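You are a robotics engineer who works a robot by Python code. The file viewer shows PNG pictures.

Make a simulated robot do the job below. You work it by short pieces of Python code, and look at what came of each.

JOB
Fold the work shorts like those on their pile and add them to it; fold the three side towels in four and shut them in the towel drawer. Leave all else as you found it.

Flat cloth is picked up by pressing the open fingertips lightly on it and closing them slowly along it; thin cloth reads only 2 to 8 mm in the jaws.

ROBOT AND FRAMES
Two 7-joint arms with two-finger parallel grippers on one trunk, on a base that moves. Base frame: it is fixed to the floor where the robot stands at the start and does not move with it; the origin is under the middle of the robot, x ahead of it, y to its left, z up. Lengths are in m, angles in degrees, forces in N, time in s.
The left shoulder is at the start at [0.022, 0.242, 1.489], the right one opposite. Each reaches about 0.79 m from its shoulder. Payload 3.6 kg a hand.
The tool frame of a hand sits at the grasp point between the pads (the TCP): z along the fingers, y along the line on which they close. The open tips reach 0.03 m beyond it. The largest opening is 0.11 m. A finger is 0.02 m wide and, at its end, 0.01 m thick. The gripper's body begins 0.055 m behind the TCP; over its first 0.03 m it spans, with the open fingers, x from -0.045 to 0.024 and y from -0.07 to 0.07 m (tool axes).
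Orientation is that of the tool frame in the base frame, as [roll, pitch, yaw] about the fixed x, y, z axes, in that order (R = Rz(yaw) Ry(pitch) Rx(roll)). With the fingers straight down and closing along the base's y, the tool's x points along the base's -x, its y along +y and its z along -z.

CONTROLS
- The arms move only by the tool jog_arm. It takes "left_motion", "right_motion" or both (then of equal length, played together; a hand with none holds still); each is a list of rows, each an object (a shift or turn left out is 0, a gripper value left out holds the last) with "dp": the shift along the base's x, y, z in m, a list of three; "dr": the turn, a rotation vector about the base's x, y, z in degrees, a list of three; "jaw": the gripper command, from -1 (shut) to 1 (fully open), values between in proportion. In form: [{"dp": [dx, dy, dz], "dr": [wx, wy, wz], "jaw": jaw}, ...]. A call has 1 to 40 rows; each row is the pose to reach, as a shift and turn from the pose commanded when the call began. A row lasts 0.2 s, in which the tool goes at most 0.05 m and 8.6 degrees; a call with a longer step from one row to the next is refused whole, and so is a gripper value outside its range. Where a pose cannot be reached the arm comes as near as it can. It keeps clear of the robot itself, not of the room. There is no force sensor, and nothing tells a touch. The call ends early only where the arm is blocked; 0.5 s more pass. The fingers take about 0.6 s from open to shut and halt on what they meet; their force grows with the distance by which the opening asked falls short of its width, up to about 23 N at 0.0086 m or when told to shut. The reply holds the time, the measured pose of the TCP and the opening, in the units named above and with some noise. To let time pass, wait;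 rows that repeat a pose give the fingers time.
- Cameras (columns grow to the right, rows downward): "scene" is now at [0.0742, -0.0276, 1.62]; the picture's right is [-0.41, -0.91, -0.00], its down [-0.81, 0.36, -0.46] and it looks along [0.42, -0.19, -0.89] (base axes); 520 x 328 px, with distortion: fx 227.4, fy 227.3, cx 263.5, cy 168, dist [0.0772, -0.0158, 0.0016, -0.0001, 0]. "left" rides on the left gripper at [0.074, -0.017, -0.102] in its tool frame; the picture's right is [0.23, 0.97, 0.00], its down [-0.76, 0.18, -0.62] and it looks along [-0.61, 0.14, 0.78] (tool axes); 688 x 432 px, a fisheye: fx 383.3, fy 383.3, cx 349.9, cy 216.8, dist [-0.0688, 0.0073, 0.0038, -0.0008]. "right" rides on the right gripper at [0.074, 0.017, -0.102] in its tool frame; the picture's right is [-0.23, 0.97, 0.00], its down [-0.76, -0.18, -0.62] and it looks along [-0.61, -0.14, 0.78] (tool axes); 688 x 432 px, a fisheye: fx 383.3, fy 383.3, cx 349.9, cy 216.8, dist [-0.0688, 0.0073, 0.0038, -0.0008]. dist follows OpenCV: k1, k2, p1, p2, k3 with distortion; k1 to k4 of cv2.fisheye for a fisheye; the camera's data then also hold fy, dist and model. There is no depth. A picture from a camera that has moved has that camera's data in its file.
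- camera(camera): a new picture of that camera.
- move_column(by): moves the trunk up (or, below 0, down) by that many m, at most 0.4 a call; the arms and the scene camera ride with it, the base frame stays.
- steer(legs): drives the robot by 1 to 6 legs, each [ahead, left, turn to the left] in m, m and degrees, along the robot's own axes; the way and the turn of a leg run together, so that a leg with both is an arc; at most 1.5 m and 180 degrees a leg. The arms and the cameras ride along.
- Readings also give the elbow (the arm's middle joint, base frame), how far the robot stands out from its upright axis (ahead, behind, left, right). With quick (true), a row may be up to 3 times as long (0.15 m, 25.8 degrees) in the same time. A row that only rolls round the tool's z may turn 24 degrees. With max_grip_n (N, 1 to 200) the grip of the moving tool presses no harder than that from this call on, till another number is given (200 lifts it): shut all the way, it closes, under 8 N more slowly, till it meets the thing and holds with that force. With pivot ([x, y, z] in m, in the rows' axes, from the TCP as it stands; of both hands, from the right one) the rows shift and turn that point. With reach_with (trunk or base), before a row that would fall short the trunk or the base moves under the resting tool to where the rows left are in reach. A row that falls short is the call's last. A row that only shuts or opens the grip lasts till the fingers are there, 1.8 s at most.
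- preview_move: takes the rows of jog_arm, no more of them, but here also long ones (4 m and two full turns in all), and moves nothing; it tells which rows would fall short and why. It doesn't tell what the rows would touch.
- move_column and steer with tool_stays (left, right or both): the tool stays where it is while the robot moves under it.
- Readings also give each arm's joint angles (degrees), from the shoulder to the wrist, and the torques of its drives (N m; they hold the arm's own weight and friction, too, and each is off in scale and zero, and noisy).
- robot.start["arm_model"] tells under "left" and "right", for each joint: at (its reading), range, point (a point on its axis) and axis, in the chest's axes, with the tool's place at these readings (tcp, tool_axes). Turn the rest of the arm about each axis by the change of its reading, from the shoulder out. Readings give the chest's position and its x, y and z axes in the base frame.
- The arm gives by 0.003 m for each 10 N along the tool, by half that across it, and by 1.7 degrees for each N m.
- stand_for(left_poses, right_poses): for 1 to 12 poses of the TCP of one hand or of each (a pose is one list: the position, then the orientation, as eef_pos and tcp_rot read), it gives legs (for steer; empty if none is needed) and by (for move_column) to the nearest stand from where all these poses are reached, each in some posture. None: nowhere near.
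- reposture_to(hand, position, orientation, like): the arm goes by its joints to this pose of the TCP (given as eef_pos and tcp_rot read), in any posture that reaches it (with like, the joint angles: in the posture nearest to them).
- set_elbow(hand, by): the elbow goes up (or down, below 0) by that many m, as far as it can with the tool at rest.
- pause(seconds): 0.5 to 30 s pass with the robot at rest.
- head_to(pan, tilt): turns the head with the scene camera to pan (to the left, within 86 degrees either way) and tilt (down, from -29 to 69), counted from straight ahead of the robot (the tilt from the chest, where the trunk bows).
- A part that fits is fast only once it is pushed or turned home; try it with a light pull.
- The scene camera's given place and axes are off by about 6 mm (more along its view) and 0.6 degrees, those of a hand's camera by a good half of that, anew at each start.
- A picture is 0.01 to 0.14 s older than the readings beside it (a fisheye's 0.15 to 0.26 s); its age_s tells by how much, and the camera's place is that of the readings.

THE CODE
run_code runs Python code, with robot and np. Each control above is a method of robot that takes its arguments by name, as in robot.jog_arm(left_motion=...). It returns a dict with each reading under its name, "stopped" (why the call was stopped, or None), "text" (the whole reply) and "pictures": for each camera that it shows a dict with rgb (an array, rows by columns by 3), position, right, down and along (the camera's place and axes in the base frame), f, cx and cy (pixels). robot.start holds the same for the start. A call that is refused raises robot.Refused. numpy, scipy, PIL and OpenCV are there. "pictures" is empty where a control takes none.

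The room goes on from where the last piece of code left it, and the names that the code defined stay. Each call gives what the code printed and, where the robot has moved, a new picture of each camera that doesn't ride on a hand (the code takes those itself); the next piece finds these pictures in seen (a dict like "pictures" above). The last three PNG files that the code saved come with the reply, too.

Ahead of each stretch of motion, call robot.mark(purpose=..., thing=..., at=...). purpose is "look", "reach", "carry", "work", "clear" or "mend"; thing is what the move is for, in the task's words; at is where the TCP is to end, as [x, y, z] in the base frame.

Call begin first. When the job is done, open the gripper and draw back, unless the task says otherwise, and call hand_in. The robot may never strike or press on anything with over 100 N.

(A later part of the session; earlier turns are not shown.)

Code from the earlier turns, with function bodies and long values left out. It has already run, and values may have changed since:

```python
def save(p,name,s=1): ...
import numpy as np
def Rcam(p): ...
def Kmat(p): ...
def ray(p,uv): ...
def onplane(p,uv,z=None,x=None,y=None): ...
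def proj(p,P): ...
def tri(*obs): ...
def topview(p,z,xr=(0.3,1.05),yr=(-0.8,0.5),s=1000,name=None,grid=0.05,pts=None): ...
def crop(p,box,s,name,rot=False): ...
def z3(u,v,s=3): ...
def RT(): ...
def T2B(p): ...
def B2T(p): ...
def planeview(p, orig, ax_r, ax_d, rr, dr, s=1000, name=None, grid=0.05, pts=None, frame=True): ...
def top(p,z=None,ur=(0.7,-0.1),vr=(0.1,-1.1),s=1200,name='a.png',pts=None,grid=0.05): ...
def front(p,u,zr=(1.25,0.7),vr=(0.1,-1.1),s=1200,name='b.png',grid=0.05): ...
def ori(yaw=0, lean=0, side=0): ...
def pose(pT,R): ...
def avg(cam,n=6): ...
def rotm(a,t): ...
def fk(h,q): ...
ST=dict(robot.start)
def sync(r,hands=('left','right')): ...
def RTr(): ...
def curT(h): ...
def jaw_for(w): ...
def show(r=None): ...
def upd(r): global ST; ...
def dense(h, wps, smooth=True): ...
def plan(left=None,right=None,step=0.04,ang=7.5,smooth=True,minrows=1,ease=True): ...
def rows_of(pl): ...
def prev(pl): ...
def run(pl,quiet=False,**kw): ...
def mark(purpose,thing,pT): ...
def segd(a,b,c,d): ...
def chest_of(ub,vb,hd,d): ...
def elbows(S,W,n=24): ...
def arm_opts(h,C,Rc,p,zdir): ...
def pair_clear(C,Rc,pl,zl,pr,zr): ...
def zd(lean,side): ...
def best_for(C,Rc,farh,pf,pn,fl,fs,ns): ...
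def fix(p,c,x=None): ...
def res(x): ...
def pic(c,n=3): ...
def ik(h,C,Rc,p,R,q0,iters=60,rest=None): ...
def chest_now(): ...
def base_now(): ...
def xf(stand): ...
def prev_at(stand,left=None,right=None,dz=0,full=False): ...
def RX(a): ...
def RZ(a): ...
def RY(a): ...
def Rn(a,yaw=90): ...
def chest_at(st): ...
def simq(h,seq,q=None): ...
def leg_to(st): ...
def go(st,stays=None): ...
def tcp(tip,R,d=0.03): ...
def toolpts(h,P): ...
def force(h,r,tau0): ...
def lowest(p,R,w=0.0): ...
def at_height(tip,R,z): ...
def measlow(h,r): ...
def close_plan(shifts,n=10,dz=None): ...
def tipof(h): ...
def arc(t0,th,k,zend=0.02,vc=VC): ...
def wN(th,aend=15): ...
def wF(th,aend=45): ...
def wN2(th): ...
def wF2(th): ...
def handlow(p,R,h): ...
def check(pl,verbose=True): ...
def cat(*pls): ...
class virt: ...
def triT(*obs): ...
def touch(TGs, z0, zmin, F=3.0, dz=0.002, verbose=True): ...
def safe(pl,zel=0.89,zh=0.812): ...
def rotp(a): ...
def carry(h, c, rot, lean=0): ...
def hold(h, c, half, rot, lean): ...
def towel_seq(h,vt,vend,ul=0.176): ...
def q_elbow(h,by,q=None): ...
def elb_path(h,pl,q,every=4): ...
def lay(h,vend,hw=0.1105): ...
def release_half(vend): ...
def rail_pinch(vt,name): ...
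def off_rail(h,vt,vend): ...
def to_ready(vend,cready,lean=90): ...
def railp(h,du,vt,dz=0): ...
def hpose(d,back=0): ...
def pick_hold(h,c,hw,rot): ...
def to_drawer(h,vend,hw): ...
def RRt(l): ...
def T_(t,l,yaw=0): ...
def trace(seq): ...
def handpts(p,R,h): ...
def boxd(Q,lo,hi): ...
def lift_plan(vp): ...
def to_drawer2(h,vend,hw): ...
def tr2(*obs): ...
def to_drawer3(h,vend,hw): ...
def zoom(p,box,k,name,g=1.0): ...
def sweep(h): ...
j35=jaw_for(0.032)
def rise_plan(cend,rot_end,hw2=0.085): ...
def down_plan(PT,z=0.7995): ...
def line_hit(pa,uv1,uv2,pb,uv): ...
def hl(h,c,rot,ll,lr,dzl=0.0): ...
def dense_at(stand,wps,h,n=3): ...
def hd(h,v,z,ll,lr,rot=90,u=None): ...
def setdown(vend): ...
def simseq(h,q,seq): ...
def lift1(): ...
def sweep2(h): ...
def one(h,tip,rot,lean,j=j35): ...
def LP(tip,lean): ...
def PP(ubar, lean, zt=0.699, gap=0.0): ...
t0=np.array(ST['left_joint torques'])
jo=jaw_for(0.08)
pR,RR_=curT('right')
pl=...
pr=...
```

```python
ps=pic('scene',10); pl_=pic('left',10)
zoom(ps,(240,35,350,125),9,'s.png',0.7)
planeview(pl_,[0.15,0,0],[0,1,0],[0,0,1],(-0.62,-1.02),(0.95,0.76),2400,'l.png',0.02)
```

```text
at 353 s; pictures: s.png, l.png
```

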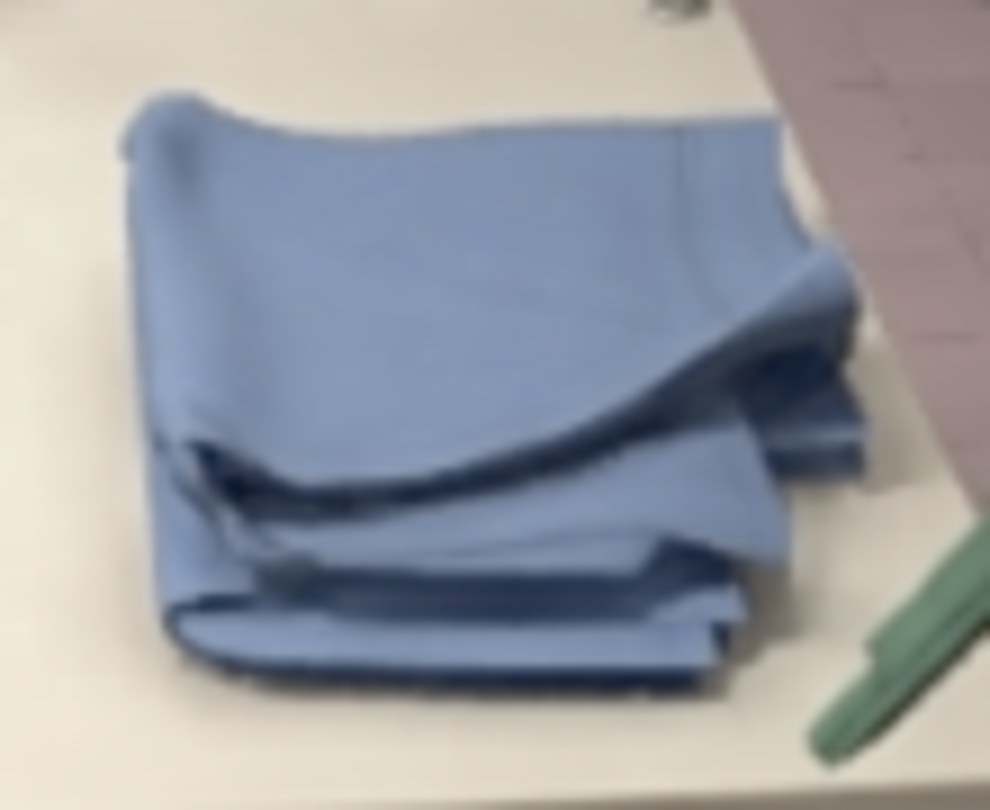

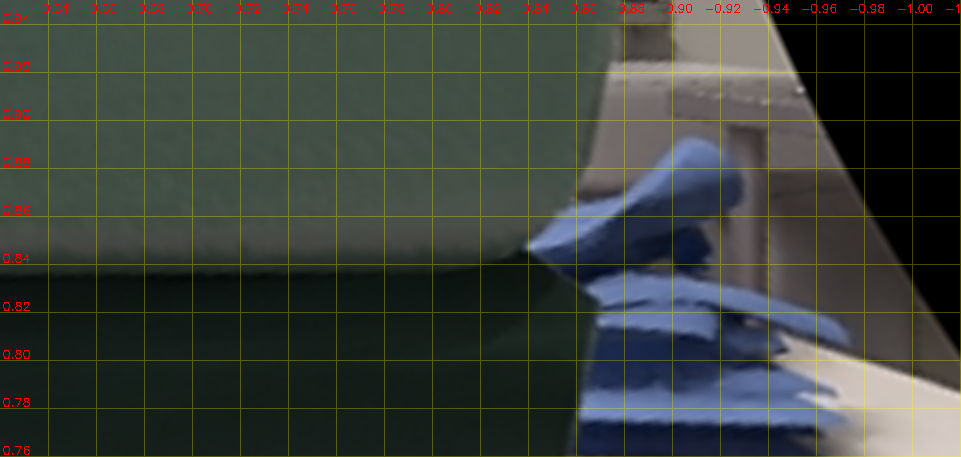

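```python
def uvL(v,z): return np.ravel(proj(pl_,T2B([0.15,v,z])))
def uvS(x,y): return (240+x/9-0.45,35+y/9-0.45)
print('curl top',tr2((ps,uvS(826,243)),(pl_,uvL(-0.909,0.892))))
print('curl right',tr2((ps,uvS(858,295)),(pl_,uvL(-0.929,0.875))))
print('hem corner',tr2((ps,uvS(788,560)),(pl_,uvL(-0.974,0.808))))
print('pile waist corner',tr2((ps,uvS(865,432)),(pl_,uvL(-0.948,0.805))))
print('far waist corner on z',[B2T(onplane(ps,uvS(780,120),z=z)).round(3) for z in (0.84,0.85,0.86,0.87)])
print('far waist corner',tr2((ps,uvS(780,120)),(pl_,uvL(-0.862,0.866))))
save(pl_,'l.png',1.5); zoom(pl_,(0,220,90,330),9,'z.png',0.7)
```

```text
curl top (array([ 0.168, -0.923,  0.89 ]), array([0.0013, 0.0013]))
curl right (array([ 0.162, -0.937,  0.874]), array([0.002, 0.002]))
hem corner (array([ 0.076, -0.902,  0.831]), array([0.0007, 0.0007]))
pile waist corner (array([ 0.18 , -0.967,  0.803]), array([0.0084, 0.0084]))
far waist corner on z [array([ 0.362, -0.963,  0.84 ]), array([ 0.341, -0.956,  0.85 ]), array([ 0.32 , -0.949,  0.86 ]), array([ 0.299, -0.942,  0.87 ])]
far waist corner (array([ 0.297, -0.954,  0.853]), array([0.0193, 0.0193]))
at 353 s; pictures: l.png, z.png
```

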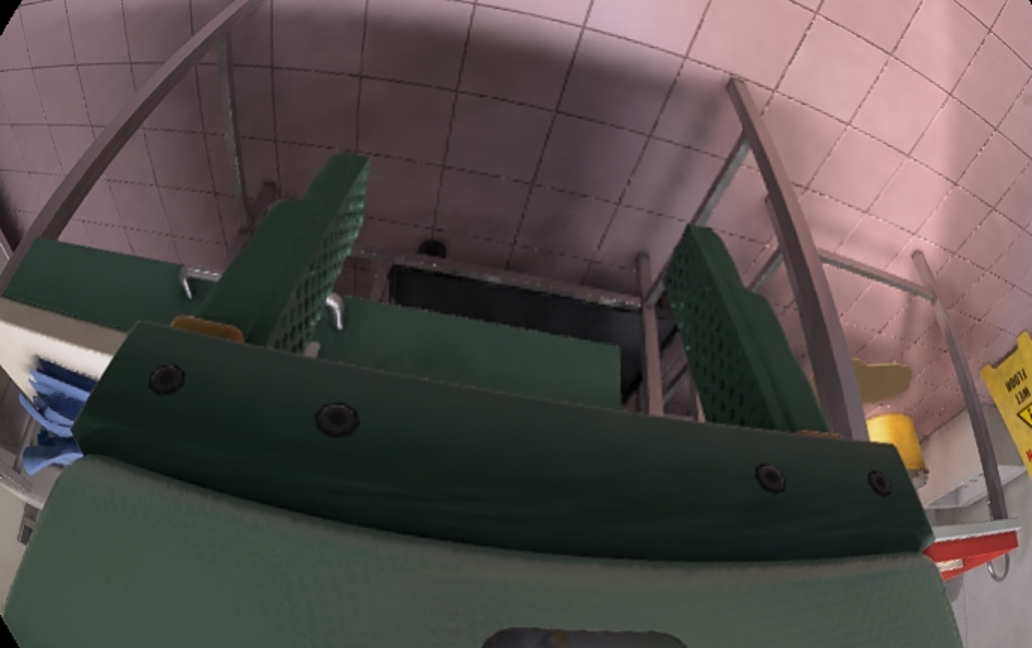

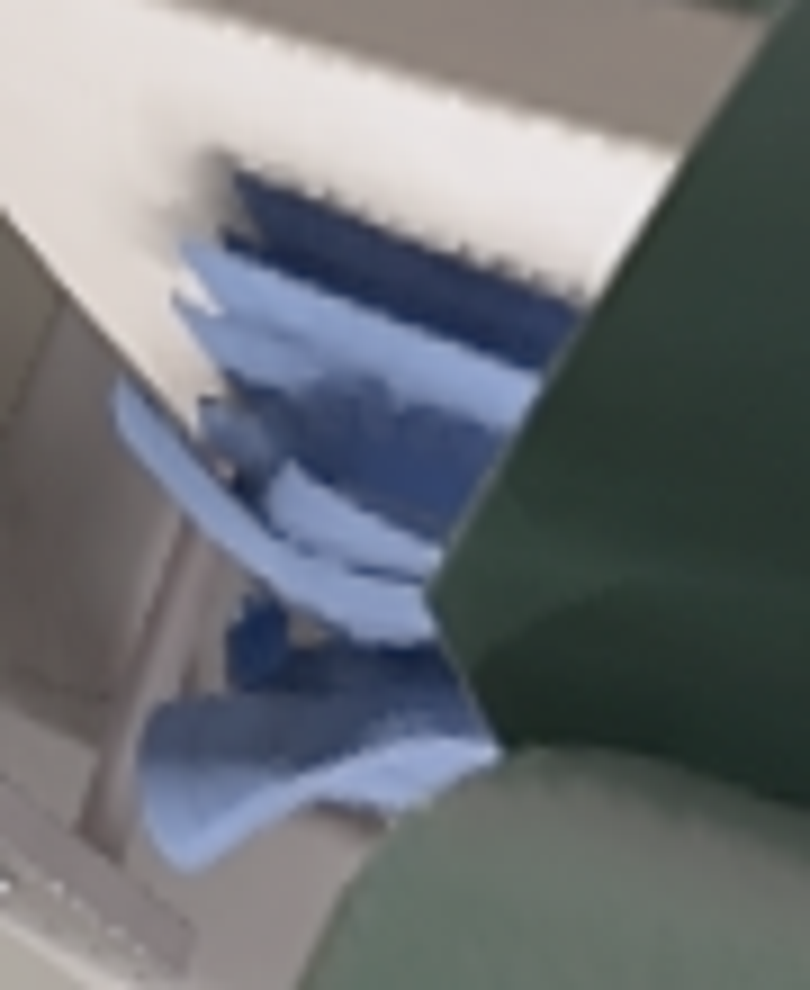

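```python
pr=pic('right',10); zoom(pr,(0,0,180,120),6,'z.png',0.7)
save(pr,'r.png',1.3)
for z in (0.85,0.86,0.87,0.88,0.89):
    X=onplane(ps,uvS(180,93),z=z); Y=onplane(ps,uvS(185,440),z=z)
    print(z,B2T(X).round(3),(np.ravel(proj(pr,X))*6).round(0),B2T(Y).round(3),(np.ravel(proj(pr,Y))*6).round(0))
```

```text
0.85 [ 0.381 -0.712  0.85 ] [ 76. 147.] [ 0.133 -0.698  0.85 ] [514. 442.]
0.86 [ 0.359 -0.711  0.86 ] [ 74. 183.] [ 0.117 -0.697  0.86 ] [517. 494.]
0.87 [ 0.338 -0.709  0.87 ] [ 71. 222.] [ 0.101 -0.696  0.87 ] [522. 550.]
0.88 [ 0.316 -0.708  0.88 ] [ 69. 263.] [ 0.086 -0.695  0.88 ] [528. 610.]
0.89 [ 0.294 -0.707  0.89 ] [ 67. 308.] [ 0.07  -0.694  0.89 ] [535. 674.]
at 353 s; pictures: z.png, r.png
```

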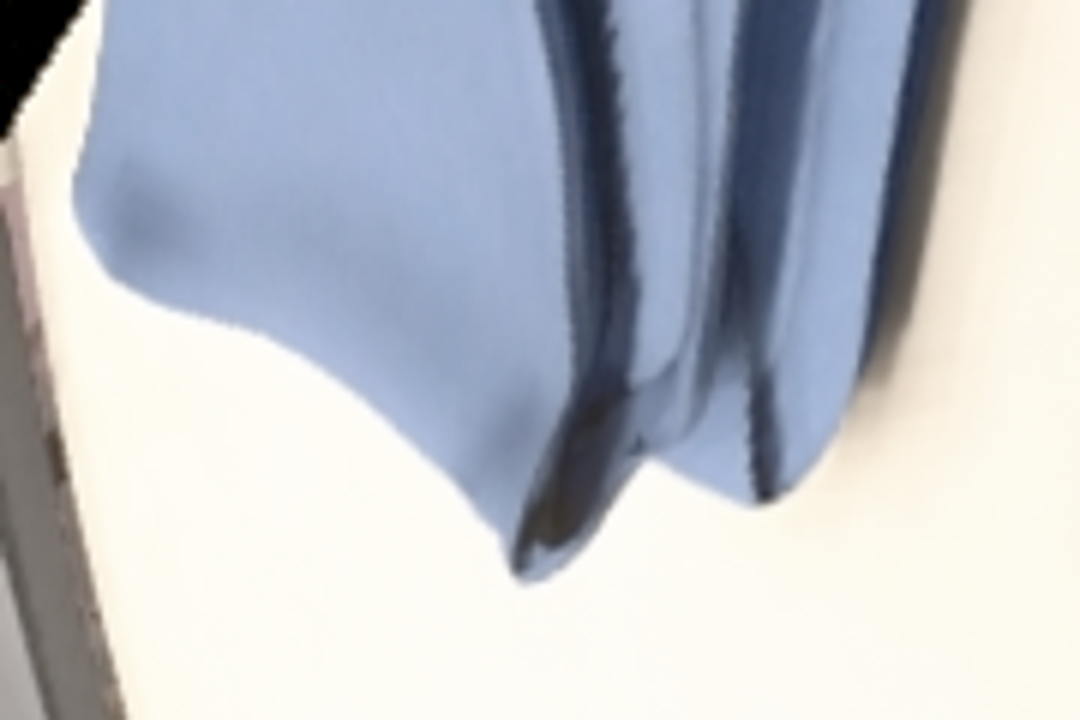

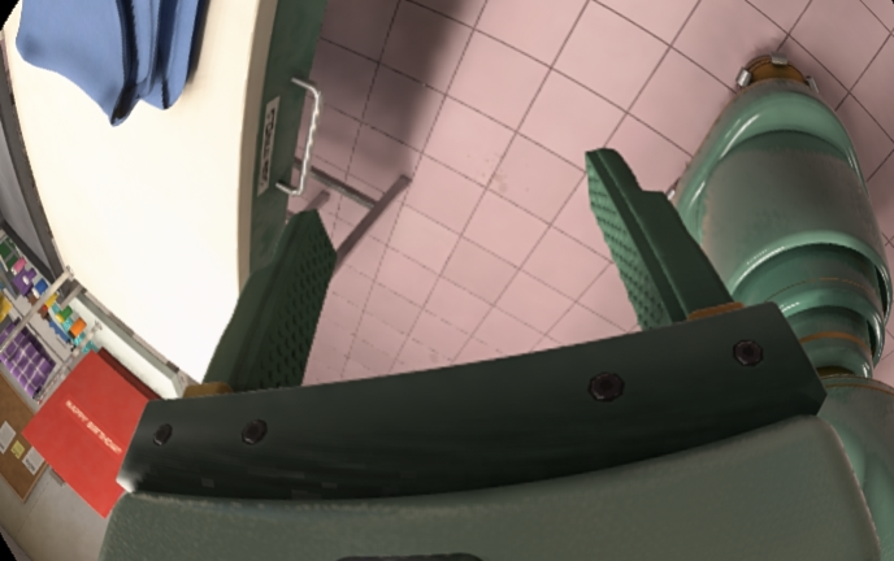

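Request:
hand_in()

```text
Handed in.
```

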